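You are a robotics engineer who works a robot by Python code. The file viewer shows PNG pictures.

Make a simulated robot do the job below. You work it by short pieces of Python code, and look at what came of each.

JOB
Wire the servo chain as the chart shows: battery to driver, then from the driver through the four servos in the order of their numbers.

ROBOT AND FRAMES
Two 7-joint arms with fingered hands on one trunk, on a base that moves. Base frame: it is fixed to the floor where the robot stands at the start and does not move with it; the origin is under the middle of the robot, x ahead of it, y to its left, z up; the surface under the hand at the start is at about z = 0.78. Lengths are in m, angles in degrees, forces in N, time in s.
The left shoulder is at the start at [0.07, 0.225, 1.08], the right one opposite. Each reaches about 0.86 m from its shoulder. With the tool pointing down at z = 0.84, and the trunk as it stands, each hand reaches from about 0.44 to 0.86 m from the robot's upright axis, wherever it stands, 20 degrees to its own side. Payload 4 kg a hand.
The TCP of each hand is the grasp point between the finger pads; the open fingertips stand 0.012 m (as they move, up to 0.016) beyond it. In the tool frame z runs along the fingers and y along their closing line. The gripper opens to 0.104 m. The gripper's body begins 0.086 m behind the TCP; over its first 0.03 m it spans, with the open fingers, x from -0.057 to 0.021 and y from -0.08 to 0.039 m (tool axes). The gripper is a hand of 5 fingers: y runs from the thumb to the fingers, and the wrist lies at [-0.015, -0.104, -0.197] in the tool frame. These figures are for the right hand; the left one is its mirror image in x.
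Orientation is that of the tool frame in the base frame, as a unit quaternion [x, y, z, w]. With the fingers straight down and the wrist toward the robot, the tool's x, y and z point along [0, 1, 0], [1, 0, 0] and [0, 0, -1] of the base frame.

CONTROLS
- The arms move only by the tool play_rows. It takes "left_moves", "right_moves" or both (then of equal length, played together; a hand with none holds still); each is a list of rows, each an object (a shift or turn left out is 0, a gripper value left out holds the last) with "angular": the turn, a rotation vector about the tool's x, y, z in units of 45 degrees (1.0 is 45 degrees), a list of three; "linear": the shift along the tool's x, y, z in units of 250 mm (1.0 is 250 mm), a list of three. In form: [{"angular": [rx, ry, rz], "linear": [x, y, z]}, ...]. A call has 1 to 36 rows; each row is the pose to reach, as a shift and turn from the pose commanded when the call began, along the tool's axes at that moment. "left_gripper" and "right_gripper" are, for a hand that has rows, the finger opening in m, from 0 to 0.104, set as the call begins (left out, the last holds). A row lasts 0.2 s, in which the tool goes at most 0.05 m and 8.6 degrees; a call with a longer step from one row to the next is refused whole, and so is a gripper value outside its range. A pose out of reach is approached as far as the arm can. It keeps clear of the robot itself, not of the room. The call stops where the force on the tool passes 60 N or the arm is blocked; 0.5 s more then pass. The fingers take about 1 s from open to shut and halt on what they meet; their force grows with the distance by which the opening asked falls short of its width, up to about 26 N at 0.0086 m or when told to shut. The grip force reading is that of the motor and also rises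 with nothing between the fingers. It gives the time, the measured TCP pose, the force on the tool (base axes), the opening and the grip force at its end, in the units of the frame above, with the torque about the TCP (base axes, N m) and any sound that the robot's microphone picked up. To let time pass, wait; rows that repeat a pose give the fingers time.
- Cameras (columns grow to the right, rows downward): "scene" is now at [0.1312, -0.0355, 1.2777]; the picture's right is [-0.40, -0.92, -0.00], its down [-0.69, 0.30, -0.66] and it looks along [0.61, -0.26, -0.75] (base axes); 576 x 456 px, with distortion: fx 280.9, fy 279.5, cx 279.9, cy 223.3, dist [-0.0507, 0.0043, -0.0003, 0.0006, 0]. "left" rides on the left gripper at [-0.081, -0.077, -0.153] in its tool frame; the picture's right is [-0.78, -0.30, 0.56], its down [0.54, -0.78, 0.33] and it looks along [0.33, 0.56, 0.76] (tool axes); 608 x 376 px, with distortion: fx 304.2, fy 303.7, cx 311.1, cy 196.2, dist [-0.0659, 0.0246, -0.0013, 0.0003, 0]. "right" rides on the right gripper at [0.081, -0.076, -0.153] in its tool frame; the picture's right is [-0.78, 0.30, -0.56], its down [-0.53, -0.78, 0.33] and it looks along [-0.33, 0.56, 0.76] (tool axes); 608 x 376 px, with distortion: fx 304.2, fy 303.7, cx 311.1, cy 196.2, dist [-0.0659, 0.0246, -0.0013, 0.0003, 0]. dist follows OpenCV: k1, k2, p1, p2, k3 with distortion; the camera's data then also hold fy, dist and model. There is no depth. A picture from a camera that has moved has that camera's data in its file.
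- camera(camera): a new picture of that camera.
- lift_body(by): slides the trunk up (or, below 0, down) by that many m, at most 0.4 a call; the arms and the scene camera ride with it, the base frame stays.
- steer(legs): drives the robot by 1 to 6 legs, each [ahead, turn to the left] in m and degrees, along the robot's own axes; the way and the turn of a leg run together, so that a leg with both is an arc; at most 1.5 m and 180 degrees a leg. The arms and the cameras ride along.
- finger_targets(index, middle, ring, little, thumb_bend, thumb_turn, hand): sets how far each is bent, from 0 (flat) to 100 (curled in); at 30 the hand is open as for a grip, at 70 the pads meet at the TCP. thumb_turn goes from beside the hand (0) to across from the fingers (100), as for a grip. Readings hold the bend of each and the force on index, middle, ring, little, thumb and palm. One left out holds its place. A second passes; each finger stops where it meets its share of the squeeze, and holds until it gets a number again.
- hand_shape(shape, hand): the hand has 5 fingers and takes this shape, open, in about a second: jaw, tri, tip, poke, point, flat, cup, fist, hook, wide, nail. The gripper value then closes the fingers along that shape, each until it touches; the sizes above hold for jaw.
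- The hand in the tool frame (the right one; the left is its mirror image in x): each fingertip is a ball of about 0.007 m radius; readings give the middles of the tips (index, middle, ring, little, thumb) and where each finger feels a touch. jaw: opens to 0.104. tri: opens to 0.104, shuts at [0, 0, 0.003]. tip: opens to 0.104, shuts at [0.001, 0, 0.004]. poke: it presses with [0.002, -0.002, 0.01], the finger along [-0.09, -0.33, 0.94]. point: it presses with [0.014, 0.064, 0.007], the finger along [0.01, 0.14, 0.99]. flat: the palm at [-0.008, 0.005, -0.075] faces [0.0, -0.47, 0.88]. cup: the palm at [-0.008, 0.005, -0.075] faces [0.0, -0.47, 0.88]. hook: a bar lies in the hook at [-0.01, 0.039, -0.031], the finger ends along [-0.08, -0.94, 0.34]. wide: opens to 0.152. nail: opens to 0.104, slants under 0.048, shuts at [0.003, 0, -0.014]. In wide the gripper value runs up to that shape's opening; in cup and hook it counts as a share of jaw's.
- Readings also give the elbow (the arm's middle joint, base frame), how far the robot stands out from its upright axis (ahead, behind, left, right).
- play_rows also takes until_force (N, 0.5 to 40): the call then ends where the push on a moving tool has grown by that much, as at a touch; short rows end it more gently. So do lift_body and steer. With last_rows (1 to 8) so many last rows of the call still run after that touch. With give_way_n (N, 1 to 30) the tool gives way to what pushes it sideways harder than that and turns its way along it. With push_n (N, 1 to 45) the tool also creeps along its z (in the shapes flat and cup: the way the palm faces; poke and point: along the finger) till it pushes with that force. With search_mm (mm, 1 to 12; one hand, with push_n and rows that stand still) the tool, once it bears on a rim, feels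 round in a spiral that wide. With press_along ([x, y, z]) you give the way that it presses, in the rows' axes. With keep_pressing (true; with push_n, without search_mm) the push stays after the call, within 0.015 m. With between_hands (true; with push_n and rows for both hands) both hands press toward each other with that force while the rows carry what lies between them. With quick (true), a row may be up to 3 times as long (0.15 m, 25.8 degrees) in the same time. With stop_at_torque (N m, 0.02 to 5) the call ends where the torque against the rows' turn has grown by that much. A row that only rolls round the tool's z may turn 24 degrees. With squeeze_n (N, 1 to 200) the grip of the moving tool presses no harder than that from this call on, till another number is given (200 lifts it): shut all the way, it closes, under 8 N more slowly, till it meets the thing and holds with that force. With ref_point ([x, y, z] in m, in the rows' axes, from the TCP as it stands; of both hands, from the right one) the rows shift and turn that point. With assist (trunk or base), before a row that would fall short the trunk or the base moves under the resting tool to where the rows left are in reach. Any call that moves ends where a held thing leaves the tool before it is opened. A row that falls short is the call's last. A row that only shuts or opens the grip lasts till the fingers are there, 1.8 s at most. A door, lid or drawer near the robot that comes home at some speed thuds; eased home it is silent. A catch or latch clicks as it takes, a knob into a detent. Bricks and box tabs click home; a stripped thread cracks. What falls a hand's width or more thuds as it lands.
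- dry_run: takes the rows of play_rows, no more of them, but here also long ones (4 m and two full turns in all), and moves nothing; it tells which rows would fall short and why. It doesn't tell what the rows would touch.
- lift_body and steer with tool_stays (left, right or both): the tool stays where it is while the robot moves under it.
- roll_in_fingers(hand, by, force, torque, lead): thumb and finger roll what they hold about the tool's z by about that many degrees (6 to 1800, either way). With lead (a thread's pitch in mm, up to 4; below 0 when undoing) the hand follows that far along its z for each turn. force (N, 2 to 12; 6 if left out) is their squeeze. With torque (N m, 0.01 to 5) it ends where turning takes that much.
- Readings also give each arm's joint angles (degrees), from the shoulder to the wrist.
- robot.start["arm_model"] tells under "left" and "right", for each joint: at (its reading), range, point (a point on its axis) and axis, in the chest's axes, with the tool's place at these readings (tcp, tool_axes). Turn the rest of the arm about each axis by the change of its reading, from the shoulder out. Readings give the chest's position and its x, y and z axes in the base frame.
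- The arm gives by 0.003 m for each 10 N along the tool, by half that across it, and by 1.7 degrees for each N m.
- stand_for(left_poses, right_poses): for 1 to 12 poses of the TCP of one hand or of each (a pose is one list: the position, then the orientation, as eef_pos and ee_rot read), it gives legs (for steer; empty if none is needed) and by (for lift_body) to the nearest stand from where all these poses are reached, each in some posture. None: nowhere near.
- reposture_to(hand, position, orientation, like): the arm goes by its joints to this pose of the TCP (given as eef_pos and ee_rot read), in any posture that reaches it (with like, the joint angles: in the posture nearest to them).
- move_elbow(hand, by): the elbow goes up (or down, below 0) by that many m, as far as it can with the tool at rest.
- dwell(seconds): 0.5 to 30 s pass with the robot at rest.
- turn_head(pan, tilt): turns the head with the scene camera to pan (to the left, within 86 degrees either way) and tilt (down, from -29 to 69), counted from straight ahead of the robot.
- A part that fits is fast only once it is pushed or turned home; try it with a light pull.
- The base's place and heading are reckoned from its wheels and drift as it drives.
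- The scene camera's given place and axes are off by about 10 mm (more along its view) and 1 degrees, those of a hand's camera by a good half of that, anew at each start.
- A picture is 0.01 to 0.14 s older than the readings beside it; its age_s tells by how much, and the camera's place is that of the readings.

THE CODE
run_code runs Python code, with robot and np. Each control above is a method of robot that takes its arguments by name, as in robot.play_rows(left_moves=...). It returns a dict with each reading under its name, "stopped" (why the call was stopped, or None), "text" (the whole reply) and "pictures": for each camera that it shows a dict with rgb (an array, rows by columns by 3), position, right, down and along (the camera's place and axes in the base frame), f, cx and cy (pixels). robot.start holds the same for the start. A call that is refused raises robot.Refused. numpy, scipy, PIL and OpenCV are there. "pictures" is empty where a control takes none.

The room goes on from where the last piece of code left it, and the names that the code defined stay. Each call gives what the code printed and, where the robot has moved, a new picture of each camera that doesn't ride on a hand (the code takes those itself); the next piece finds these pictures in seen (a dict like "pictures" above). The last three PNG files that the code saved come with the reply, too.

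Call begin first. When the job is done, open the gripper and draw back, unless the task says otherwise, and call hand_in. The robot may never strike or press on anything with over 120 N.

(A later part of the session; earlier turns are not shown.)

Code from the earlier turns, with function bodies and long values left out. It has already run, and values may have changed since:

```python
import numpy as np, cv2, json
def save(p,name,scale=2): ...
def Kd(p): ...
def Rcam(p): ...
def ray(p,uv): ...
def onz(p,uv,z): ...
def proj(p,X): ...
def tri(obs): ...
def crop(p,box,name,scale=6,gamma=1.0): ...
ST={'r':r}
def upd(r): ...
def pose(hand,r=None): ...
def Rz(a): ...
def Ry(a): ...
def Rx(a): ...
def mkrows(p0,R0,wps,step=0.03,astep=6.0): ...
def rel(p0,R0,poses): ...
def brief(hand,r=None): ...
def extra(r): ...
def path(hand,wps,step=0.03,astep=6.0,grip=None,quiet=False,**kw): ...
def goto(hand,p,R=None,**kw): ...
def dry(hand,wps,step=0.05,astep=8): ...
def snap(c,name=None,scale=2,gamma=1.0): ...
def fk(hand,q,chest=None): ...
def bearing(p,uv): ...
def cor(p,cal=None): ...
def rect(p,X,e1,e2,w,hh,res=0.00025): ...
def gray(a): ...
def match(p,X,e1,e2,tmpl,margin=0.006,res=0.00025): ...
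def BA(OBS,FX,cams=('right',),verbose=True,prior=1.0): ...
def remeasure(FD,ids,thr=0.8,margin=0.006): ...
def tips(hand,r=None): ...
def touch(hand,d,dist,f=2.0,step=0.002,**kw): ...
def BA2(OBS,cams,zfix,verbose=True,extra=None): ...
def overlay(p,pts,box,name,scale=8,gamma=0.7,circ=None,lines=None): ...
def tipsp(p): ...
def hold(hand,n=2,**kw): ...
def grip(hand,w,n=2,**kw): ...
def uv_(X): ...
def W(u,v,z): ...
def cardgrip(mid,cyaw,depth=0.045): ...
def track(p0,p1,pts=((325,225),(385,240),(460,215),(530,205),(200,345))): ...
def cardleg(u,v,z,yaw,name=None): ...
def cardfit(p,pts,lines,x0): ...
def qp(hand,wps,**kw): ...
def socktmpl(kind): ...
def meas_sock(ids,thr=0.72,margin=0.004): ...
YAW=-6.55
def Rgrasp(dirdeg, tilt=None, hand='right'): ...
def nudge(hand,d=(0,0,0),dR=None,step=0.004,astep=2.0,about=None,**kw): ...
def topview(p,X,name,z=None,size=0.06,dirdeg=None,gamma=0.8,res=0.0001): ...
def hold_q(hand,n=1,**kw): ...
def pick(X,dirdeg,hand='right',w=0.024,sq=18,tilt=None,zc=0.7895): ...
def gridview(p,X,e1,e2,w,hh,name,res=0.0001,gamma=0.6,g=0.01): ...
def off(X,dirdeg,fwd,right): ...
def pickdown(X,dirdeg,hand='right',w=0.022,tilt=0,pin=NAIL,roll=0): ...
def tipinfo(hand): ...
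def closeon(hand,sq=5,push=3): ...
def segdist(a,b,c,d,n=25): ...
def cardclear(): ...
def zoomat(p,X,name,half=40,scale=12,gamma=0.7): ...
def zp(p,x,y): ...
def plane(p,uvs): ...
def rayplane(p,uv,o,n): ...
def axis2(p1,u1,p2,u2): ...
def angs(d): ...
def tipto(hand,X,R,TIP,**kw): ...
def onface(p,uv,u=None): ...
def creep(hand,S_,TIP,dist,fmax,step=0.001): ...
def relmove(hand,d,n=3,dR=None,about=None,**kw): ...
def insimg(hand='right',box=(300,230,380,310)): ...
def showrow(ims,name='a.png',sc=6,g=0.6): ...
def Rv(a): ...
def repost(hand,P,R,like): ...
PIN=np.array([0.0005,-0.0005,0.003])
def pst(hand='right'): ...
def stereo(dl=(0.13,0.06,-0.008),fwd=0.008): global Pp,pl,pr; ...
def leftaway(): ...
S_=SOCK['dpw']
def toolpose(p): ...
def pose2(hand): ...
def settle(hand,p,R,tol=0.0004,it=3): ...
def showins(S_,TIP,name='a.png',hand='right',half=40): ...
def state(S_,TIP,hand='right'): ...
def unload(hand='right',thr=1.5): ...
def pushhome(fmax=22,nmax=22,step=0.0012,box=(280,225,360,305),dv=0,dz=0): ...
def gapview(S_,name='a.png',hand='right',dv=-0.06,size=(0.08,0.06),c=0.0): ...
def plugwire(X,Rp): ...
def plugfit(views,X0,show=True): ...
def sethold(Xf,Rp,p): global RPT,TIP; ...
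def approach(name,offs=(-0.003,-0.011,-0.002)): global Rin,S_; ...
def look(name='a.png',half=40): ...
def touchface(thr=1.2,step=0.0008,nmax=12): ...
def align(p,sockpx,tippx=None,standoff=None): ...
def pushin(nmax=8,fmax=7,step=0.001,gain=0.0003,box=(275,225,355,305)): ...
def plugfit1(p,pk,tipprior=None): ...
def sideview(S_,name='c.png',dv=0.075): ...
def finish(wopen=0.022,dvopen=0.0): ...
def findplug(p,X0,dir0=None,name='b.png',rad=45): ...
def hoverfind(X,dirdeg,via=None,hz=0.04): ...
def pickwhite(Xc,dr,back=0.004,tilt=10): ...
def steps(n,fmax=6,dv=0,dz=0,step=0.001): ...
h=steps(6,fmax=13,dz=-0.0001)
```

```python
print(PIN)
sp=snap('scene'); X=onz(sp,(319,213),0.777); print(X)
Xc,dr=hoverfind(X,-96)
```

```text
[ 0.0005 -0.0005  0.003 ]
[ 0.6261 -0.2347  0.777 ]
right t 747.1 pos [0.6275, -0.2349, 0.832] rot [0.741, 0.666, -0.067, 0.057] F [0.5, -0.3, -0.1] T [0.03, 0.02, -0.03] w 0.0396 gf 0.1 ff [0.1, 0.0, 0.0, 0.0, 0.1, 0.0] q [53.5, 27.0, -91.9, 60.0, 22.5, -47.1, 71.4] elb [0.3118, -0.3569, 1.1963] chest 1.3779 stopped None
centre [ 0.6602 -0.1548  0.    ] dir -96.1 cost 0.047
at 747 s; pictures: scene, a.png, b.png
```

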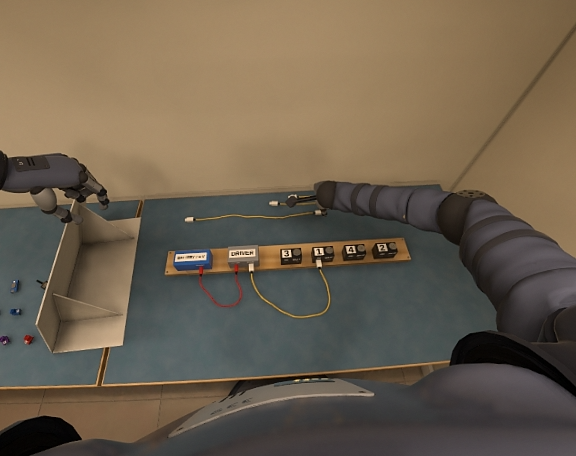

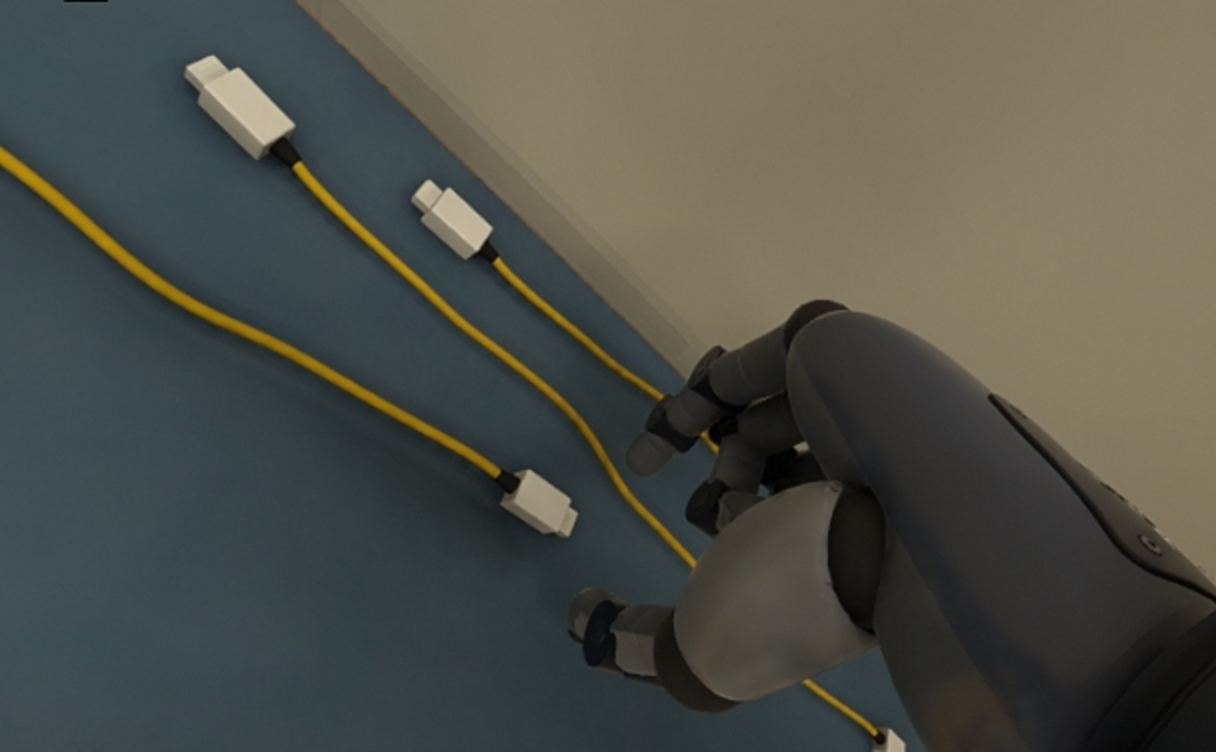

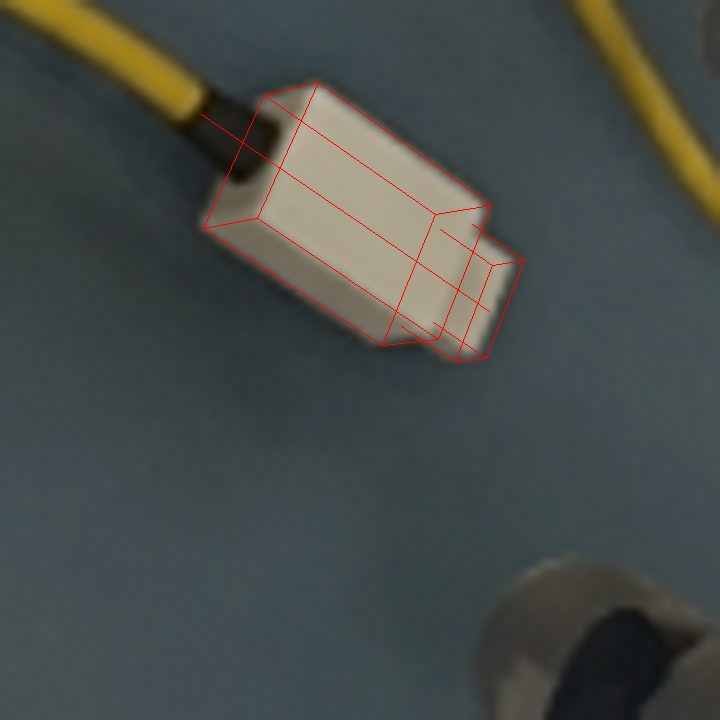

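```python
ok=pickwhite(Xc,dr); print(ok); brief('right')
```

```text
touch at [[0.6545238753494846, -0.22849866565871102, 0.7903283895508597], [0.6178293783073544, -0.22360239389466863, 0.7903081500413981]] [0.0, 0.0, 0.1, 0.0, 0.7, 0.1] True
w 0.0231 gf 0.1 ff [0.1, 0.1, 0.0, 0.1, 2.6, 0.0] tips [0.0002, 0.0182, 0.004] [0.0007, -0.0188, 0.0029] z [0.7898 0.7898] F [-0.2, 0.5, 3.0]
w 0.0082 gf 6.1 ff [5.9, 0.0, 0.0, 0.1, 7.4, 0.0] tips [0.0007, 0.0097, 0.0046] [0.0003, -0.0141, 0.0028] z [0.7887 0.7899] F [-1.1, 0.6, 2.7]
w 0.0088 gf 3.1 ff [3.2, 0.1, 0.1, 0.0, 3.2, 0.0] tips [0.0009, 0.0107, 0.0046] [0.0003, -0.0141, 0.0028] z [0.7984 0.7996] F [0.5, 0.0, 0.1]
w 0.0076 gf 8.6 ff [8.6, 0.0, 0.1, 0.0, 8.5, 0.1] tips [0.0017, 0.0105, 0.0038] [0.0001, -0.0132, 0.0028] z [0.7988 0.7995] F [-0.2, -0.3, 0.6]
True
right t 760.4 pos [0.6377, -0.2262, 0.8026] rot [0.744, 0.662, -0.058, 0.07] F [-0.2, -0.3, 0.6] T [0.0, -0.01, -0.03] w 0.0076 gf 8.6 ff [8.6, 0.0, 0.1, 0.0, 8.5, 0.1] q [50.7, 20.9, -90.6, 49.5, 18.2, -42.5, 73.2] elb [0.3155, -0.3258, 1.1751] chest 1.3774 stopped None
at 760 s; pictures: scene, c.png
```

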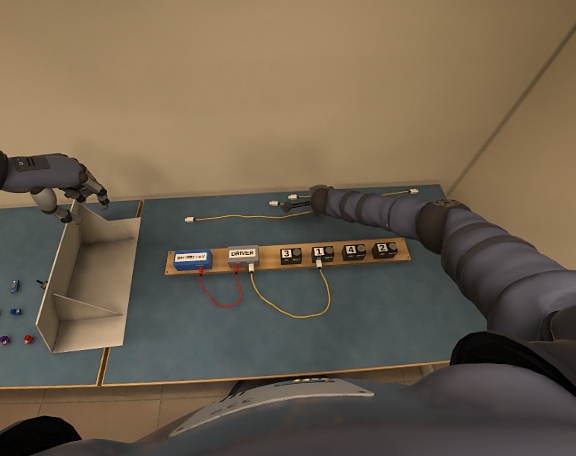

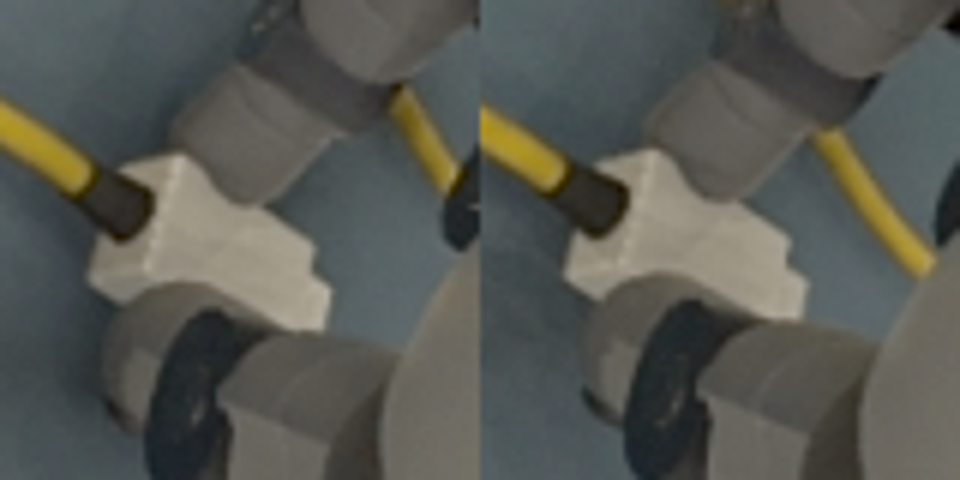

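```python
for k in range(3):
    hold_q('right',5,right_gripper=0.0,squeeze_n=20); tipinfo('right')
showrow([insimg(box=(275,225,355,305))],'c.png')
```

```text
w 0.0075 gf 8.5 ff [8.4, 0.1, 0.0, 0.0, 8.5, 0.0] tips [0.0017, 0.0105, 0.0038] [0.0001, -0.0132, 0.0028] z [0.7988 0.7995] F [-0.4, 0.6, -0.8]
w 0.0075 gf 9.0 ff [8.4, 0.0, 0.0, 0.0, 8.5, 0.0] tips [0.0017, 0.0105, 0.0038] [0.0001, -0.0132, 0.0028] z [0.7988 0.7995] F [0.7, 0.3, -0.4]
w 0.008 gf 9.2 ff [8.4, 0.0, 0.1, 0.1, 8.3, 0.1] tips [0.0021, 0.0101, 0.004] [0.001, -0.0131, 0.0021] z [0.7986 0.8   ] F [-0.4, 0.3, -0.1]
at 764 s; pictures: scene, c.png
```

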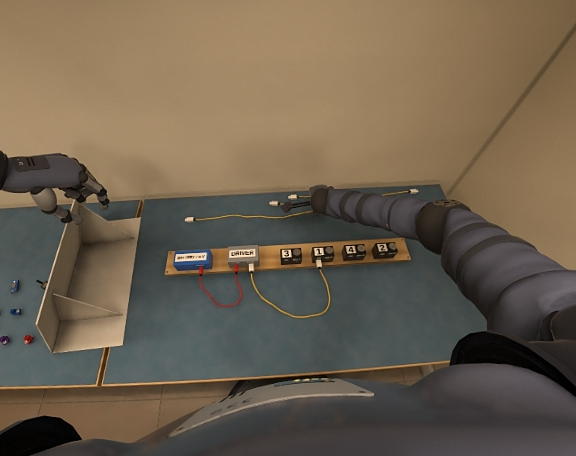

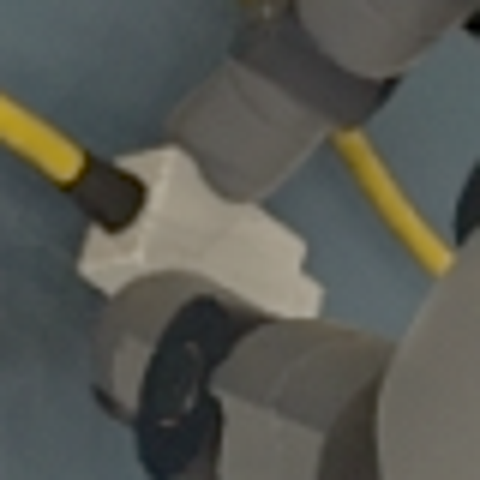

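```python
nudge('right',[0,0,-0.012],step=0.002,until_force=1.5)
hold_q('right',5,right_gripper=0.024); tipinfo('right')
nudge('right',[0,0,0.03],step=0.008); hold_q('right',3,right_gripper=0.04)
p=snap('right'); Xc,dr=findplug(p,Xc,dr)
```

```text
>> right joints allow a turn about the tool's z of: [40.0, -30.0] | stopped in row 6 (right hand): the force on the tool changed by as much as was asked; the commanded pose now lies on the row's line, as far along as the tool got
right t 765.7 pos [0.6379, -0.2255, 0.7934] rot [0.744, 0.662, -0.058, 0.07] F [0.3, -0.7, 1.6] T [0.01, 0.01, -0.04] w 0.0094 gf 8.9 ff [9.5, 0.1, 0.0, 0.0, 10.5, 0.0] q [49.9, 19.4, -90.4, 46.3, 17.7, -40.7, 73.3] elb [0.3155, -0.3176, 1.1716] chest 1.3774 stopped stopped in row 6 (right hand): the force on the tool changed by as much as was asked; the commanded pose now lies on the row's line, as far along as the tool got

w 0.0258 gf 0.1 ff [0.0, 0.0, 0.0, 0.0, 0.4, 0.0] tips [-0.0001, 0.019, 0.0042] [0.0001, -0.0197, 0.0029] z [0.7896 0.7898] F [-0.2, -0.1, 0.3]
centre [ 0.6581 -0.1534  0.    ] dir -94.9 cost 0.064
at 770 s; pictures: scene, b.png
```

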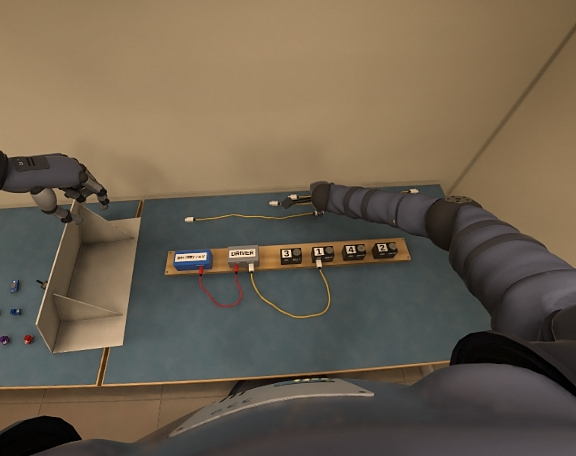

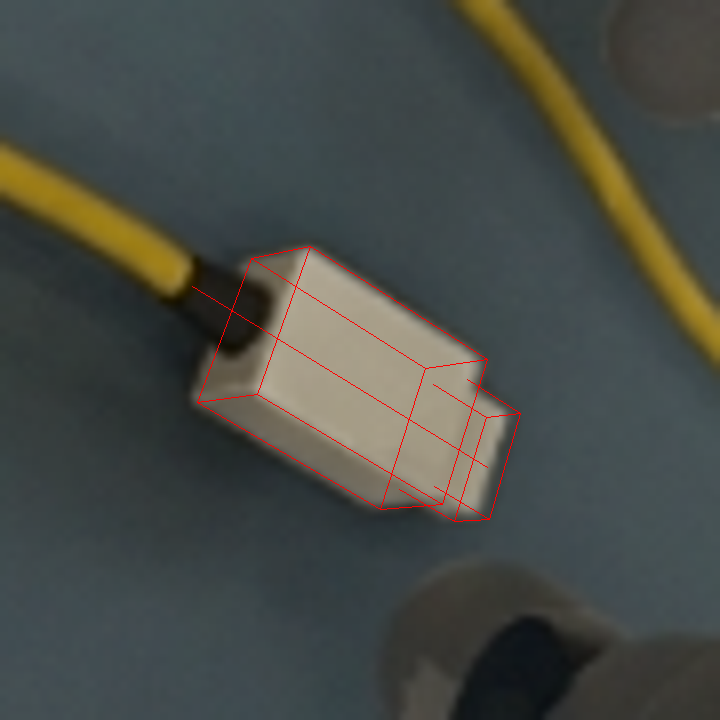

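```python
def pickwhite2(Xc,dr,back=0.004,tilt=10,push=4.5,side=0.0,roll=2):
    pickdown(off(Xc,dr,-back,side),dr,tilt=tilt,w=0.022,pin=PIN,roll=roll); closeon('right',sq=6,push=push)
    ims=[insimg(box=(275,225,355,305))]
    hold_q('right',4,right_gripper=0.0,squeeze_n=10); tipinfo('right')
    nudge('right',[0,0,0.010],step=0.004); hold_q('right',2); tipinfo('right')
    ok=ST['r']['right_finger forces'][0]>1
    for sq in (15,20):
        if ok: hold_q('right',4,right_gripper=0.0,squeeze_n=sq); ok=ST['r']['right_finger forces'][0]>1; tipinfo('right')
    ims.append(insimg(box=(275,225,355,305))); showrow(ims,'c.png'); return ok
ok=pickwhite2(Xc,dr); print(ok)
```

```text
touch at [[0.6564243224271731, -0.22642262665774734, 0.7906449059422425], [0.6205777756112779, -0.22435907745103625, 0.7898282995209369]] [0.0, 0.0, 0.0, 0.0, 0.8, 0.1] True
w 0.0219 gf 0.1 ff [0.0, 0.0, 0.1, 0.0, 4.5, 0.0] tips [0.0003, 0.0178, 0.0035] [0.0005, -0.0193, 0.0034] z [0.7904 0.7892] F [-0.9, -0.2, 4.6]
w 0.0067 gf 6.1 ff [6.6, 0.0, 0.0, 0.1, 11.5, 0.0] tips [0.0005, 0.0091, 0.0034] [-0.0015, -0.0149, 0.0043] z [0.7905 0.7892] F [-2.0, 1.1, 4.5]
w 0.0046 gf 10.2 ff [11.3, 0.0, 0.0, 0.0, 14.3, 0.0] tips [0.0005, 0.0091, 0.0034] [-0.002, -0.0148, 0.0031] z [0.7904 0.7903] F [-0.6, 1.0, 3.3]
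w 0.0052 gf 4.0 ff [6.0, 0.0, 0.0, 0.1, 6.0, 0.0] tips [0.0008, 0.0104, 0.0041] [0.0003, -0.0146, 0.0043] z [0.7976 0.7966] F [-0.4, 0.0, 1.3]
w 0.0042 gf 6.9 ff [8.0, 0.0, 0.0, 0.0, 8.0, 0.0] tips [0.0014, 0.0087, 0.0039] [-0.0015, -0.0137, 0.0036] z [0.7977 0.7978] F [1.0, 0.8, 0.1]
w 0.0054 gf 8.7 ff [10.2, 0.0, 0.0, 0.1, 10.2, 0.1] tips [0.0021, 0.0087, 0.0039] [-0.0019, -0.0149, 0.0029] z [0.7976 0.7985] F [0.0, -0.5, -0.4]
True
at 784 s; pictures: scene, c.png
```

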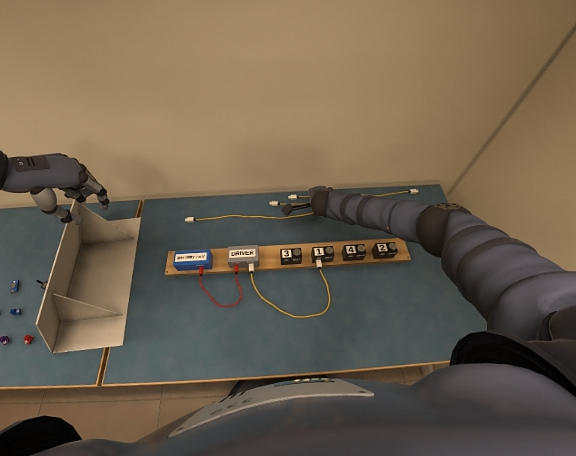

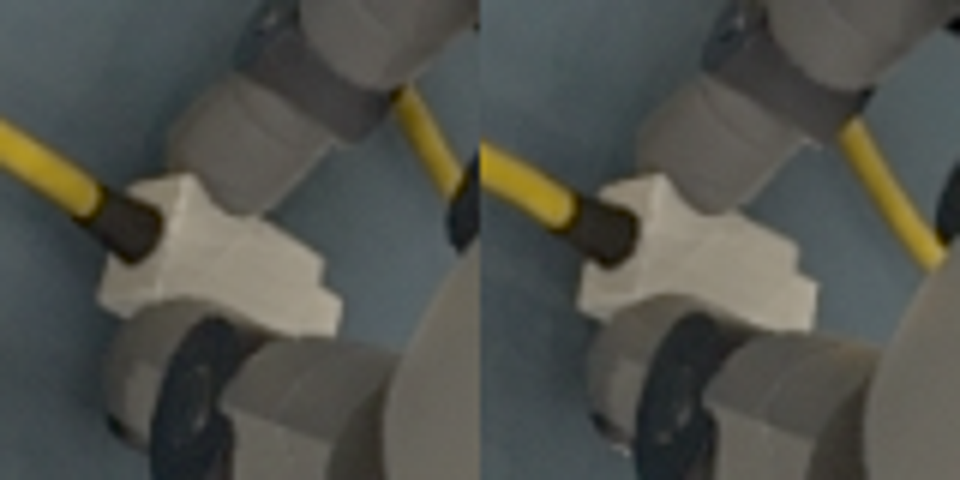

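```python
def putdown():
    global Xc,dr
    import io,contextlib
    with contextlib.redirect_stdout(io.StringIO()):
        nudge('right',[0,0,-0.014],step=0.002,until_force=1.5)
        hold_q('right',5,right_gripper=0.024)
        nudge('right',[0,0,0.03],step=0.008); hold_q('right',3,right_gripper=0.04)
    p=snap('right'); Xc,dr=findplug(p,Xc,dr)
putdown()
pickdown(off(Xc,dr,-0.004,0),dr,tilt=10,w=0.022,pin=PIN,roll=-1)
P,R=pose('right'); down=[float(x) for x in R.T@np.array([0,0,-1.])]
hold_q('right',4,push_n=3,press_along=down); tipinfo('right')
showrow([insimg(box=(275,225,355,305))],'c.png')
print({k:v for k,v in ST['r'].items() if 'touch' in k or 'bend' in k or 'finger' in k})
```

```text
centre [ 0.6587 -0.1559  0.    ] dir -94.4 cost 0.057
touch at [[0.6534058482373607, -0.2283270347009147, 0.789676550763672], [0.6158710359486239, -0.2247956344171808, 0.7901316095349784]] [0.2, 0.1, 0.0, 0.0, 0.0, 0.0] True
w 0.0196 gf 0.0 ff [3.2, 0.1, 0.0, 0.0, 0.0, 0.0] tips [-0.0008, 0.017, 0.0035] [0.0006, -0.0192, 0.0033] z [0.7898 0.7902] F [0.2, 0.6, 3.4]
{'left_bend': [58.0, 93.0, 95.0, 96.0, 57.0, 100.0], 'left_finger forces': [0.2, 0.0, 0.1, 0.1, 0.0, 0.1], 'left_fingertips': [[-0.0004, 0.0218, 0.004], [0.0093, -0.0034, -0.047], [0.0243, -0.0069, -0.0558], [0.0377, -0.0077, -0.062], [-0.0003, -0.0227, 0.0027]], 'right_bend': [61.0, 93.0, 95.0, 96.0, 62.0, 100.0], 'right_finger forces': [3.2, 0.1, 0.0, 0.0, 0.0, 0.0], 'right_fingertips': [[-0.0008, 0.017, 0.0035], [-0.0088, -0.004, -0.0469], [-0.0256, -0.0075, -0.0552], [-0.0359, -0.0074, -0.0624], [0.0006, -0.0192, 0.0033]], 'right_touch': [[0.0028, 0.019, 0.0131], None, None, None, None]}
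at 798 s; pictures: scene, b.png, c.png
```

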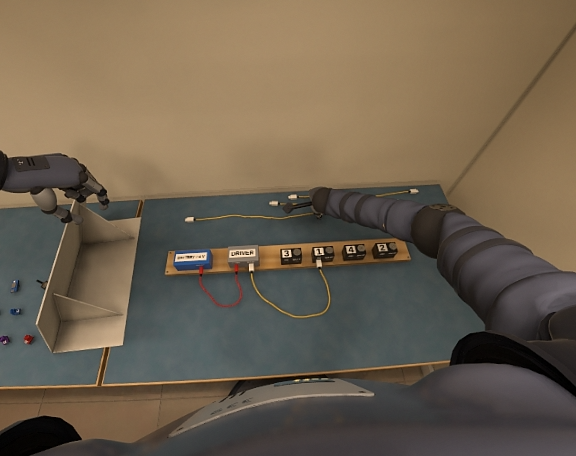

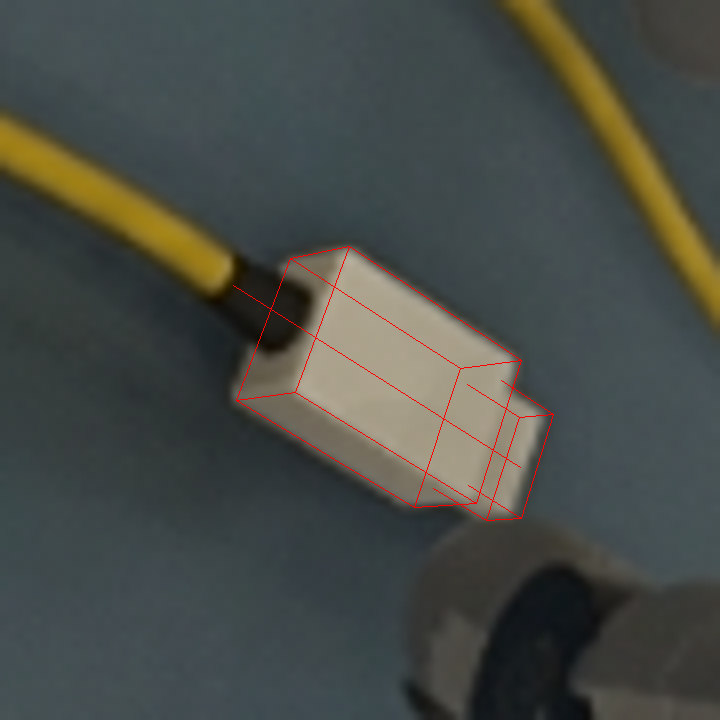

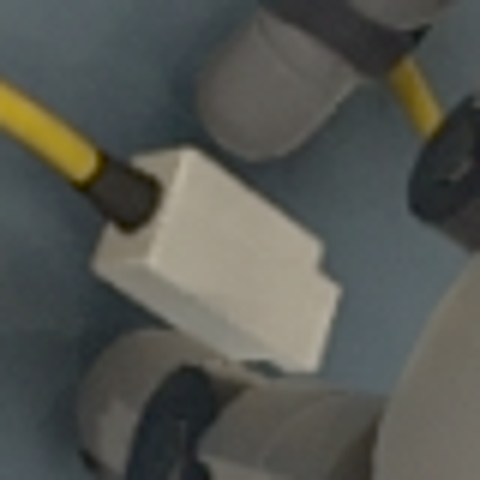

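```python
dR=Rz(dr)@Rx(1.3)@Rz(-dr)
relmove('right',[0,0,0],dR=dR,n=3)
closeon('right',sq=6,push=3); print(ST['r'].get('right_touch'))
ims=[insimg(box=(275,225,355,305))]
nudge('right',[0,0,0.012],step=0.004); hold_q('right',2); tipinfo('right'); print(ST['r'].get('right_touch'))
for sq in (10,15,20):
    hold_q('right',4,right_gripper=0.0,squeeze_n=sq); tipinfo('right'); print(ST['r'].get('right_touch'))
ims.append(insimg(box=(275,225,355,305))); showrow(ims,'c.png')
```

```text
w 0.0263 gf 6.3 ff [0.3, 0.1, 0.0, 0.1, 3.4, 0.0] tips [-0.0001, 0.0187, 0.004] [0.0003, -0.0188, 0.0022] z [0.7883 0.7898] F [0.6, 0.1, 4.0]
w 0.0162 gf 5.8 ff [3.8, 0.0, 0.0, 0.0, 5.2, 0.0] tips [0.0009, 0.0118, 0.0037] [-0.0002, -0.0141, 0.0018] z [0.7882 0.7901] F [-0.5, 0.6, 3.7]
[[0.0017, 0.0069, 0.0048], None, None, None, [0.0007, -0.0106, 0.0062]]
w 0.0118 gf 3.5 ff [2.1, 0.0, 0.0, 0.1, 2.2, 0.0] tips [0.0016, 0.0121, 0.0035] [0.0002, -0.0151, 0.0035] z [0.7991 0.7991] F [-0.3, -0.2, -1.3]
[[0.0003, 0.0072, 0.0041], None, None, None, [-0.0007, -0.0066, 0.0037]]
w 0.0127 gf 4.0 ff [4.0, 0.0, 0.1, 0.1, 4.0, 0.0] tips [0.0015, 0.0107, 0.0024] [0.0002, -0.0151, 0.0035] z [0.7998 0.7988] F [0.6, -0.1, -0.2]
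[[0.0018, 0.0058, 0.0025], None, None, None, [0.0004, -0.0077, 0.0027]]
w 0.0118 gf 6.9 ff [6.4, 0.0, 0.1, 0.0, 6.4, 0.1] tips [0.0015, 0.0107, 0.0024] [0.0003, -0.0119, 0.0031] z [0.7998 0.7992] F [0.3, 0.0, -0.3]
[[0.0011, 0.0056, 0.0044], None, None, None, [-0.0006, -0.0078, 0.0029]]
w 0.0117 gf 9.3 ff [7.8, 0.1, 0.0, 0.0, 7.9, 0.0] tips [0.0004, 0.011, 0.0044] [0.0003, -0.0119, 0.0031] z [0.7981 0.7992] F [-0.2, 0.6, 0.0]
[[0.0013, 0.0058, 0.0035], None, None, None, [-0.0003, -0.0074, 0.0029]]
at 806 s; pictures: scene, c.png
```

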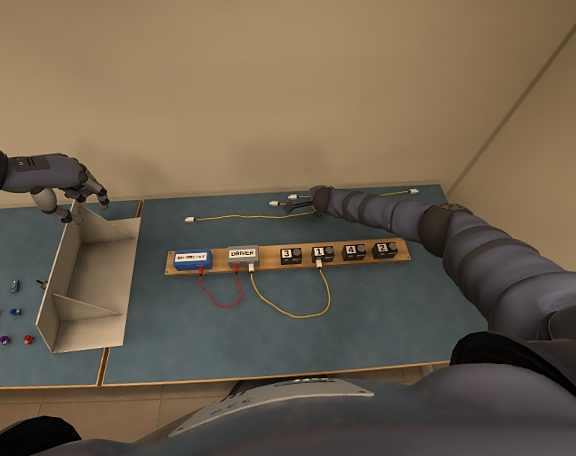

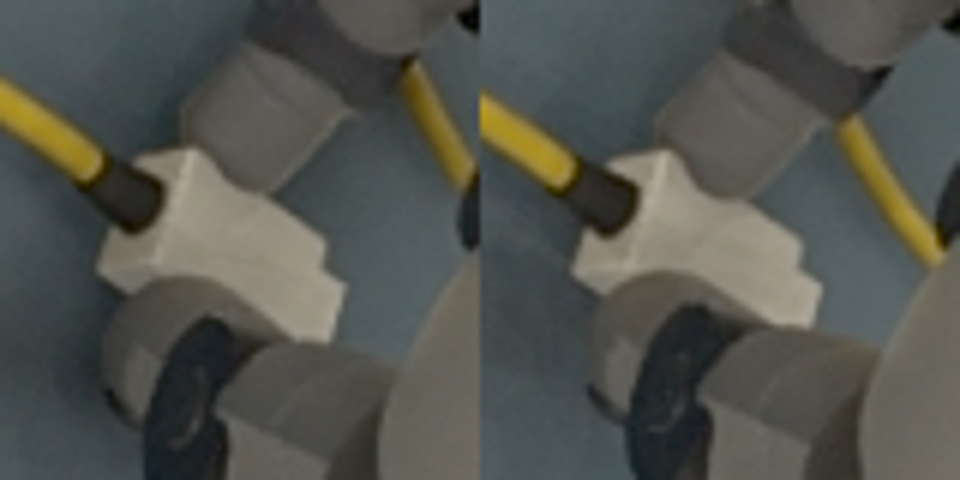

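```python
for k in range(2):
    r=upd(robot.dwell(seconds=2)); tipinfo('right')
for sq in (24,30):
    hold_q('right',6,right_gripper=0.0,squeeze_n=sq); tipinfo('right'); print(ST['r'].get('right_touch'),ST['r']['right_bend'])
print(ST['r']['text'])
showrow([insimg(box=(275,225,355,305))],'c.png')
```

```text
w 0.0117 gf 8.8 ff [7.8, 0.0, 0.0, 0.0, 7.8, 0.0] tips [0.0004, 0.011, 0.0044] [0.0003, -0.0119, 0.0031] z [0.7981 0.7992] F [0.3, -0.1, 0.1]
w 0.0117 gf 8.5 ff [7.9, 0.0, 0.0, 0.0, 7.8, 0.0] tips [0.0004, 0.011, 0.0044] [0.0003, -0.0119, 0.0031] z [0.7981 0.7992] F [0.3, 0.4, -0.3]
w 0.0114 gf 10.8 ff [9.7, 0.0, 0.0, 0.0, 9.6, 0.0] tips [0.0015, 0.0098, 0.0033] [0.0003, -0.0119, 0.0031] z [0.799  0.7992] F [-0.2, 0.4, 0.2]
[[0.0019, 0.0058, 0.0032], None, None, None, [0.0004, -0.0087, 0.0051]] [68.0, 100.0, 100.0, 100.0, 66.0, 100.0]
w 0.0114 gf 11.8 ff [10.6, 0.0, 0.0, 0.0, 10.4, 0.0] tips [0.0019, 0.0114, 0.0028] [0.0007, -0.0127, 0.003] z [0.7994 0.7992] F [0.2, 0.2, 0.5]
[[0.0023, 0.0062, 0.0046], None, None, None, [0.0008, -0.0076, 0.0037]] [68.0, 100.0, 100.0, 100.0, 66.0, 100.0]
time_s: 812.9
left_eef_pos: [0.4534, 0.2773, 1.1826]
left_ee_rot: [0.966, 0.258, 0.002, -0.003]
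left_ft_force: [0.7, 0.7, 0.2]
left_mean force: [0.15, -0.2, -0.07]
left_torque: [-0.03, 0.02, 0.0]
left_grip_width: 0.0328
left_grip_force: 0.1
left_shape: tip
left_bend: [58.0, 93.0, 95.0, 96.0, 57.0, 100.0]
left_finger forces: [0.0, 0.0, 0.0, 0.0, 0.0, 0.0]
left_fingertips: [[-0.0004, 0.0218, 0.004], [0.0093, -0.0034, -0.047], [0.0243, -0.0069, -0.0558], [0.0377, -0.0077, -0.062], [-0.0003, -0.0227, 0.0027]]
left_joint angles: [83.3, 78.5, -82.1, 115.6, 105.2, -58.3, -27.5]
left_elbow: [0.1553, 0.5471, 1.3705]
right_eef_pos: [0.6345, -0.2266, 0.8024]
right_ee_rot: [0.731, 0.677, -0.061, 0.061]
right_ft_force: [0.2, 0.2, 0.5]
right_mean force: [-0.17, 0.16, 0.11]
right_torque: [0.0, -0.02, 0.03]
right_grip_width: 0.0114
right_grip_force: 11.8
right_shape: tip
right_bend: [68.0, 100.0, 100.0, 100.0, 66.0, 100.0]
right_finger forces: [10.6, 0.0, 0.0, 0.0, 10.4, 0.0]
right_fingertips: [[0.0019, 0.0114, 0.0028], [-0.008, -0.0019, -0.0574], [-0.0245, -0.0037, -0.0652], [-0.0376, -0.005, -0.071], [0.0007, -0.0127, 0.003]]
right_touch: [[0.0023, 0.0062, 0.0046], -, -, -, [0.0008, -0.0076, 0.0037]]
right_joint angles: [49.2, 21.7, -86.5, 50.0, 19.1, -41.4, 67.2]
right_elbow: [0.3096, -0.327, 1.1747]
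right joints allow a turn about the tool's z of: [50.0, -30.0]
trunk travel left (down, up): [-0.872, 0.068]
robot x, y, heading: [-0.0011, 0.0, 0.1]
stands out: [0.679, 0.27, 0.613, 0.396]
chest position: [-0.0009, 0.0004, 1.3774]
chest axes: [[1.0, 0.0, -0.0002], [0.0, 1.0, -0.0001], [0.0002, 0.0001, 1.0]]
head pan, tilt: [-9.9, 58.0]
at 813 s; pictures: scene, c.png
```

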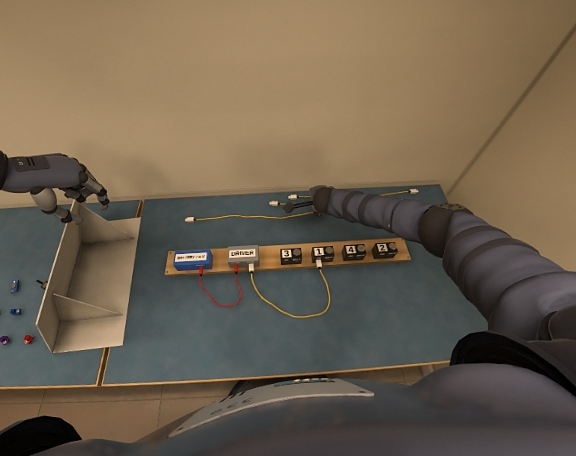

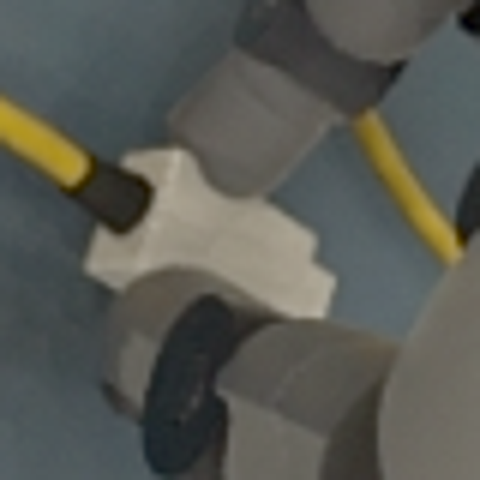

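```python
hold_q('right',3,right_gripper=0.0,squeeze_n=15); tipinfo('right')
hold_q('right',5,right_gripper=0.005,squeeze_n=15); tipinfo('right')
hold_q('right',5,right_gripper=0.0,squeeze_n=15); tipinfo('right')
hold_q('right',5,right_gripper=0.009,squeeze_n=15); tipinfo('right')
hold_q('right',5,right_gripper=0.0,squeeze_n=15); tipinfo('right')
showrow([insimg(box=(275,225,355,305))],'c.png')
```

```text
w 0.011 gf 7.1 ff [6.6, 0.0, 0.1, 0.0, 6.3, 0.0] tips [0.001, 0.0111, 0.0037] [0.0007, -0.0127, 0.003] z [0.7987 0.7992] F [0.6, 0.1, 0.2]
w 0.0114 gf 6.5 ff [5.9, 0.0, 0.0, 0.0, 5.9, 0.0] tips [0.001, 0.0111, 0.0037] [0.0007, -0.0127, 0.003] z [0.7987 0.7992] F [0.1, -0.5, -0.4]
w 0.0104 gf 6.7 ff [5.6, 0.0, 0.1, 0.0, 5.5, 0.0] tips [0.001, 0.0111, 0.0037] [0.0, -0.0136, 0.0028] z [0.7987 0.7996] F [0.5, 0.7, -0.4]
w 0.0104 gf 2.9 ff [2.8, 0.0, 0.1, 0.0, 2.7, 0.0] tips [0.0006, 0.0122, 0.0039] [0.0, -0.0136, 0.0028] z [0.7985 0.7996] F [-0.7, 0.3, -0.4]
w 0.0097 gf 6.8 ff [6.3, 0.1, 0.0, 0.0, 6.2, 0.0] tips [0.0007, 0.0099, 0.0042] [0.0, -0.0136, 0.0028] z [0.7982 0.7996] F [0.8, -0.5, -0.6]
at 819 s; pictures: scene, c.png
```

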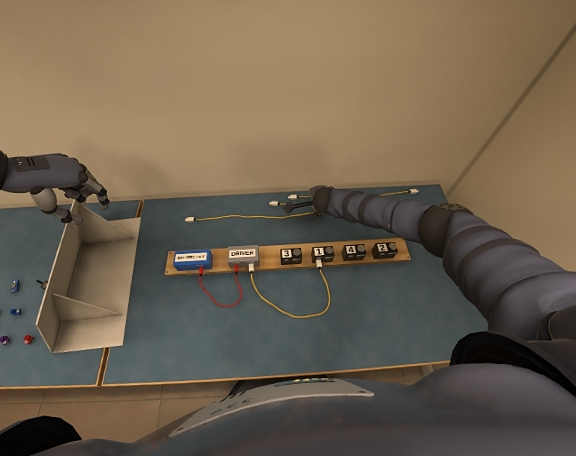

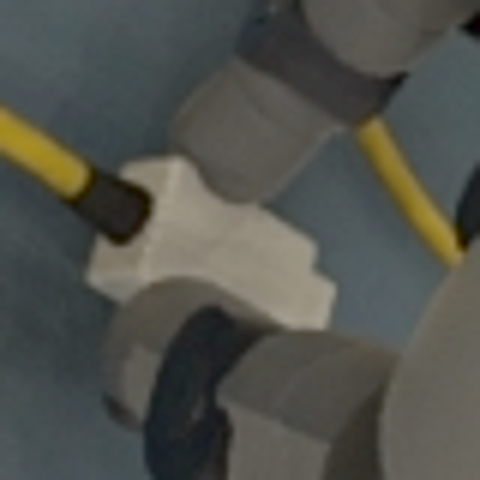

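```python
import io,contextlib
def quiet(f,*a,**k):
    with contextlib.redirect_stdout(io.StringIO()): return f(*a,**k)
quiet(nudge,'right',[0,0,-0.014],step=0.0015,until_force=1.0); hold_q('right',2); tipinfo('right')
hold_q('right',5,right_gripper=0.022); tipinfo('right')
P,R=pose('right'); down=[float(x) for x in R.T@np.array([0,0,-1.])]
hold_q('right',4,push_n=1.2,press_along=down); tipinfo('right')
hold_q('right',8,right_gripper=0.0,squeeze_n=6); tipinfo('right')
for k in range(4):
    relmove('right',[0,0,0.0012],n=3); tipinfo('right')
showrow([insimg(box=(275,225,355,305))],'c.png')
```

```text
w 0.0101 gf 6.8 ff [7.3, 0.0, 0.0, 0.0, 7.0, 0.1] tips [0.0011, 0.0097, 0.0041] [0.0003, -0.0139, 0.0027] z [0.7884 0.7898] F [1.1, -0.2, 0.8]
w 0.0206 gf 0.0 ff [0.1, 0.0, 0.1, 0.0, 0.0, 0.1] tips [0.0, 0.018, 0.004] [0.0007, -0.0188, 0.0029] z [0.7885 0.7892] F [-0.1, 0.4, -0.5]
w 0.0238 gf 0.0 ff [1.8, 0.0, 0.0, 0.0, 0.0, 0.0] tips [0.0, 0.018, 0.004] [-0.0001, -0.0192, 0.0015] z [0.7888 0.791 ] F [0.1, -0.4, 2.2]
w 0.0062 gf 5.8 ff [9.2, 0.0, 0.0, 0.1, 7.6, 0.0] tips [0.0011, 0.0097, 0.0041] [-0.0007, -0.0142, 0.0034] z [0.7889 0.7898] F [-0.9, 0.6, 2.3]
w 0.0061 gf 6.0 ff [7.5, 0.1, 0.0, 0.0, 6.7, 0.0] tips [0.0011, 0.0097, 0.0041] [-0.0007, -0.0142, 0.0034] z [0.7894 0.7903] F [-0.1, 0.3, 1.0]
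w 0.0061 gf 5.9 ff [6.8, 0.0, 0.1, 0.0, 6.8, 0.1] tips [0.0011, 0.0097, 0.0041] [-0.0007, -0.0142, 0.0034] z [0.7905 0.7914] F [-0.6, -0.1, -0.2]
w 0.0061 gf 5.9 ff [6.7, 0.0, 0.0, 0.1, 6.8, 0.1] tips [0.0011, 0.0097, 0.0041] [-0.0007, -0.0142, 0.0034] z [0.7921 0.793 ] F [0.6, -0.3, 0.0]
w 0.0061 gf 6.4 ff [6.8, 0.1, 0.0, 0.0, 6.6, 0.0] tips [0.0011, 0.0097, 0.0041] [-0.0007, -0.0142, 0.0034] z [0.7924 0.7933] F [-1.0, -0.4, -0.3]
at 830 s; pictures: scene, c.png
```

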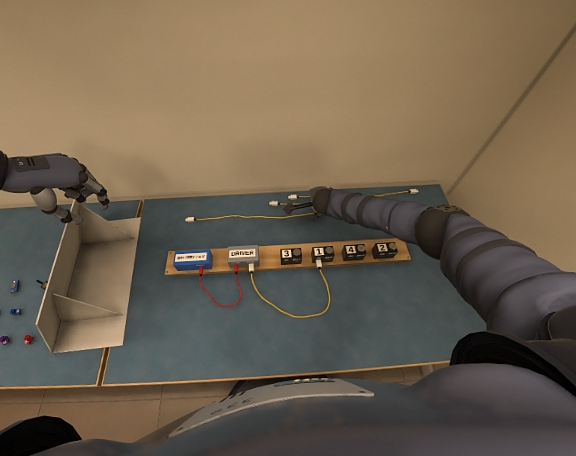

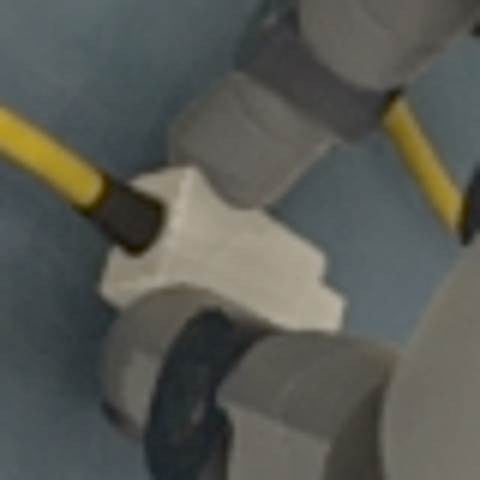

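```python
nudge('right',[0,0,0.006],step=0.002); tipinfo('right')
for sq in (9,12,16,20):
    hold_q('right',4,right_gripper=0.0,squeeze_n=sq); tipinfo('right')
showrow([insimg(box=(275,225,355,305))],'c.png')
```

```text
w 0.0077 gf 6.5 ff [7.0, 0.1, 0.0, 0.0, 7.0, 0.0] tips [0.0011, 0.0097, 0.0041] [-0.0008, -0.0138, 0.0028] z [0.7985 0.8   ] F [0.2, 0.5, 0.6]
w 0.0062 gf 8.4 ff [9.4, 0.0, 0.0, 0.0, 9.4, 0.1] tips [0.0011, 0.0097, 0.0041] [0.0001, -0.0137, 0.0043] z [0.7983 0.7982] F [-0.8, 1.0, -0.5]
w 0.0055 gf 12.2 ff [12.1, 0.0, 0.0, 0.0, 12.2, 0.0] tips [0.0011, 0.0097, 0.0041] [0.0001, -0.0137, 0.0043] z [0.7983 0.7982] F [1.1, -0.3, 0.5]
w 0.0055 gf 15.8 ff [16.2, 0.0, 0.0, 0.0, 16.3, 0.1] tips [0.002, 0.0085, 0.0036] [0.0, -0.0135, 0.0036] z [0.7987 0.7989] F [-0.7, -0.1, 0.6]
w 0.0051 gf 19.9 ff [19.6, 0.0, 0.1, 0.0, 19.5, 0.0] tips [0.0014, 0.0086, 0.0045] [0.0, -0.0135, 0.0036] z [0.7979 0.7989] F [-0.2, -0.1, -1.4]
at 835 s; pictures: scene, c.png
```

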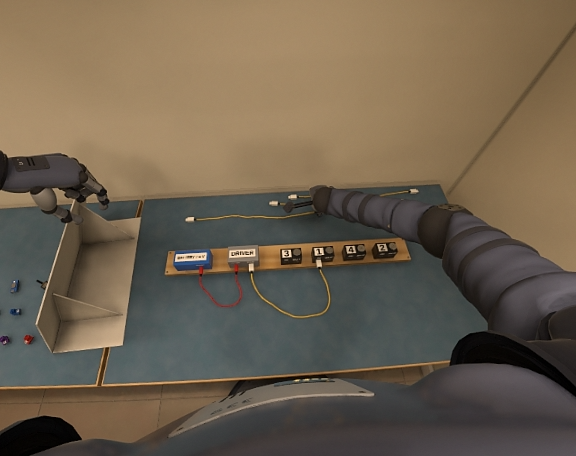

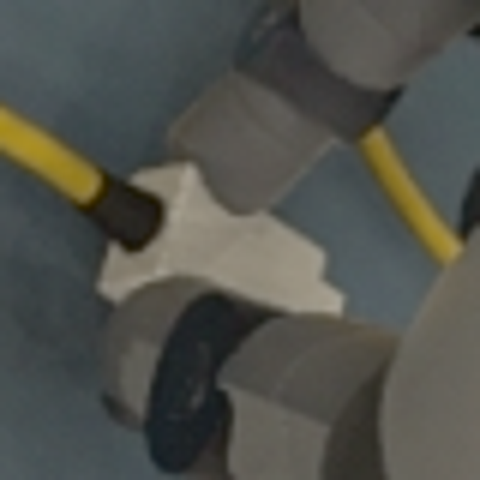

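```python
def pickwhite3(Xc,dr,back=0.004,tilt=10,roll=0.3):
    pickdown(off(Xc,dr,-back,0),dr,tilt=tilt,w=0.022,pin=PIN,roll=roll)
    P,R=pose('right'); down=[float(x) for x in R.T@np.array([0,0,-1.])]
    hold_q('right',4,push_n=1.2,press_along=down); tipinfo('right')
    hold_q('right',8,right_gripper=0.0,squeeze_n=6); tipinfo('right')
    ims=[insimg(box=(275,225,355,305))]
    for k in range(4): relmove('right',[0,0,0.0012],n=3)
    tipinfo('right'); nudge('right',[0,0,0.006],step=0.002)
    ok=ST['r']['right_finger forces'][0]>1
    for sq in (9,12,16,20):
        if ok: hold_q('right',4,right_gripper=0.0,squeeze_n=sq); ok=ST['r']['right_finger forces'][0]>1
    tipinfo('right'); ims.append(insimg(box=(275,225,355,305))); showrow(ims,'c.png'); return ok
Rg=Rgrasp(-96,10)
qp('right',[(W(0.655,-0.14,0.90),Rg),(W(0.655,-0.07,1.05),Rg)],step=0.012); brief('right')
qp('right',[(W(0.65,0.02,1.18),Rgrasp(-80,10)),(W(0.64,0.08,1.31),Rgrasp(-65,10))],step=0.012); brief('right'); hold_q('right',5)
snap('right','a.png');
```

```text
right t 839.7 pos [0.6433, -0.1431, 1.0517] rot [0.743, 0.664, -0.064, 0.057] F [1.3, -0.1, -0.4] T [0.01, -0.04, 0.02] w 0.0051 gf 20.2 ff [19.4, 0.0, 0.1, 0.0, 19.5, 0.0] q [67.6, 27.1, -79.4, 84.4, 33.0, -79.3, 63.1] elb [0.352, -0.3557, 1.2674] chest 1.3776 stopped None
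right t 845.3 pos [0.6427, 0.0068, 1.3077] rot [0.535, 0.84, -0.05, 0.076] F [0.4, 0.0, 0.3] T [-0.01, -0.02, -0.03] w 0.0051 gf 20.4 ff [19.3, 0.1, 0.0, 0.0, 19.3, 0.0] q [91.7, 11.1, -68.4, 75.8, 56.6, -86.7, 31.0] elb [0.3974, -0.2703, 1.3919] chest 1.3753 stopped None
at 846 s; pictures: scene, a.png
```

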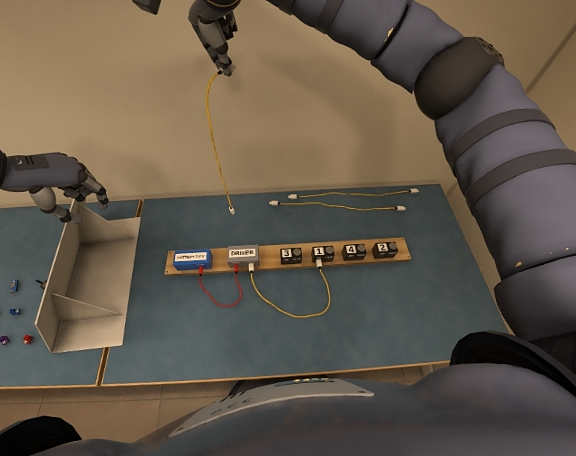

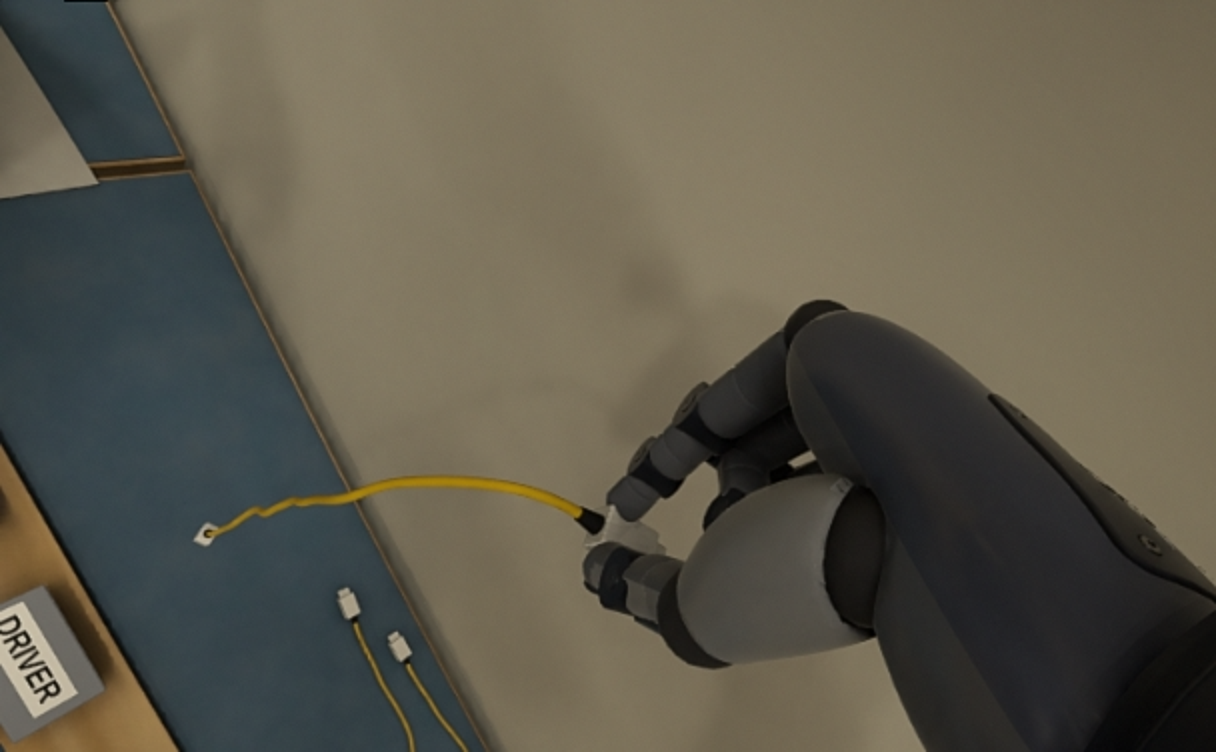

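```python
for d in (-96,-60,YAW):
    print(d); dry('right',[(W(0.50,-0.2,1.31),Rgrasp(-50,10)),(W(0.36,-0.48,1.31),Rgrasp(d,10)),(W(0.36,-0.48,1.22),Rgrasp(d,10))])
```

```text
-96
every row is in reach
right fingertips at the last pose, as now bent (base frame): [[0.314, -0.519, 1.215], [0.303, -0.517, 1.278], [0.299, -0.532, 1.287], [0.296, -0.542, 1.295], [0.292, -0.518, 1.215]]
-60
every row is in reach
right fingertips at the last pose, as now bent (base frame): [[0.312, -0.514, 1.215], [0.302, -0.518, 1.278], [0.308, -0.532, 1.287], [0.312, -0.543, 1.295], [0.294, -0.526, 1.215]]
-6.55
every row is in reach
right fingertips at the last pose, as now bent (base frame): [[0.305, -0.509, 1.215], [0.303, -0.521, 1.278], [0.317, -0.524, 1.287], [0.328, -0.527, 1.295], [0.304, -0.531, 1.215]]
at 846 s; pictures: scene
```

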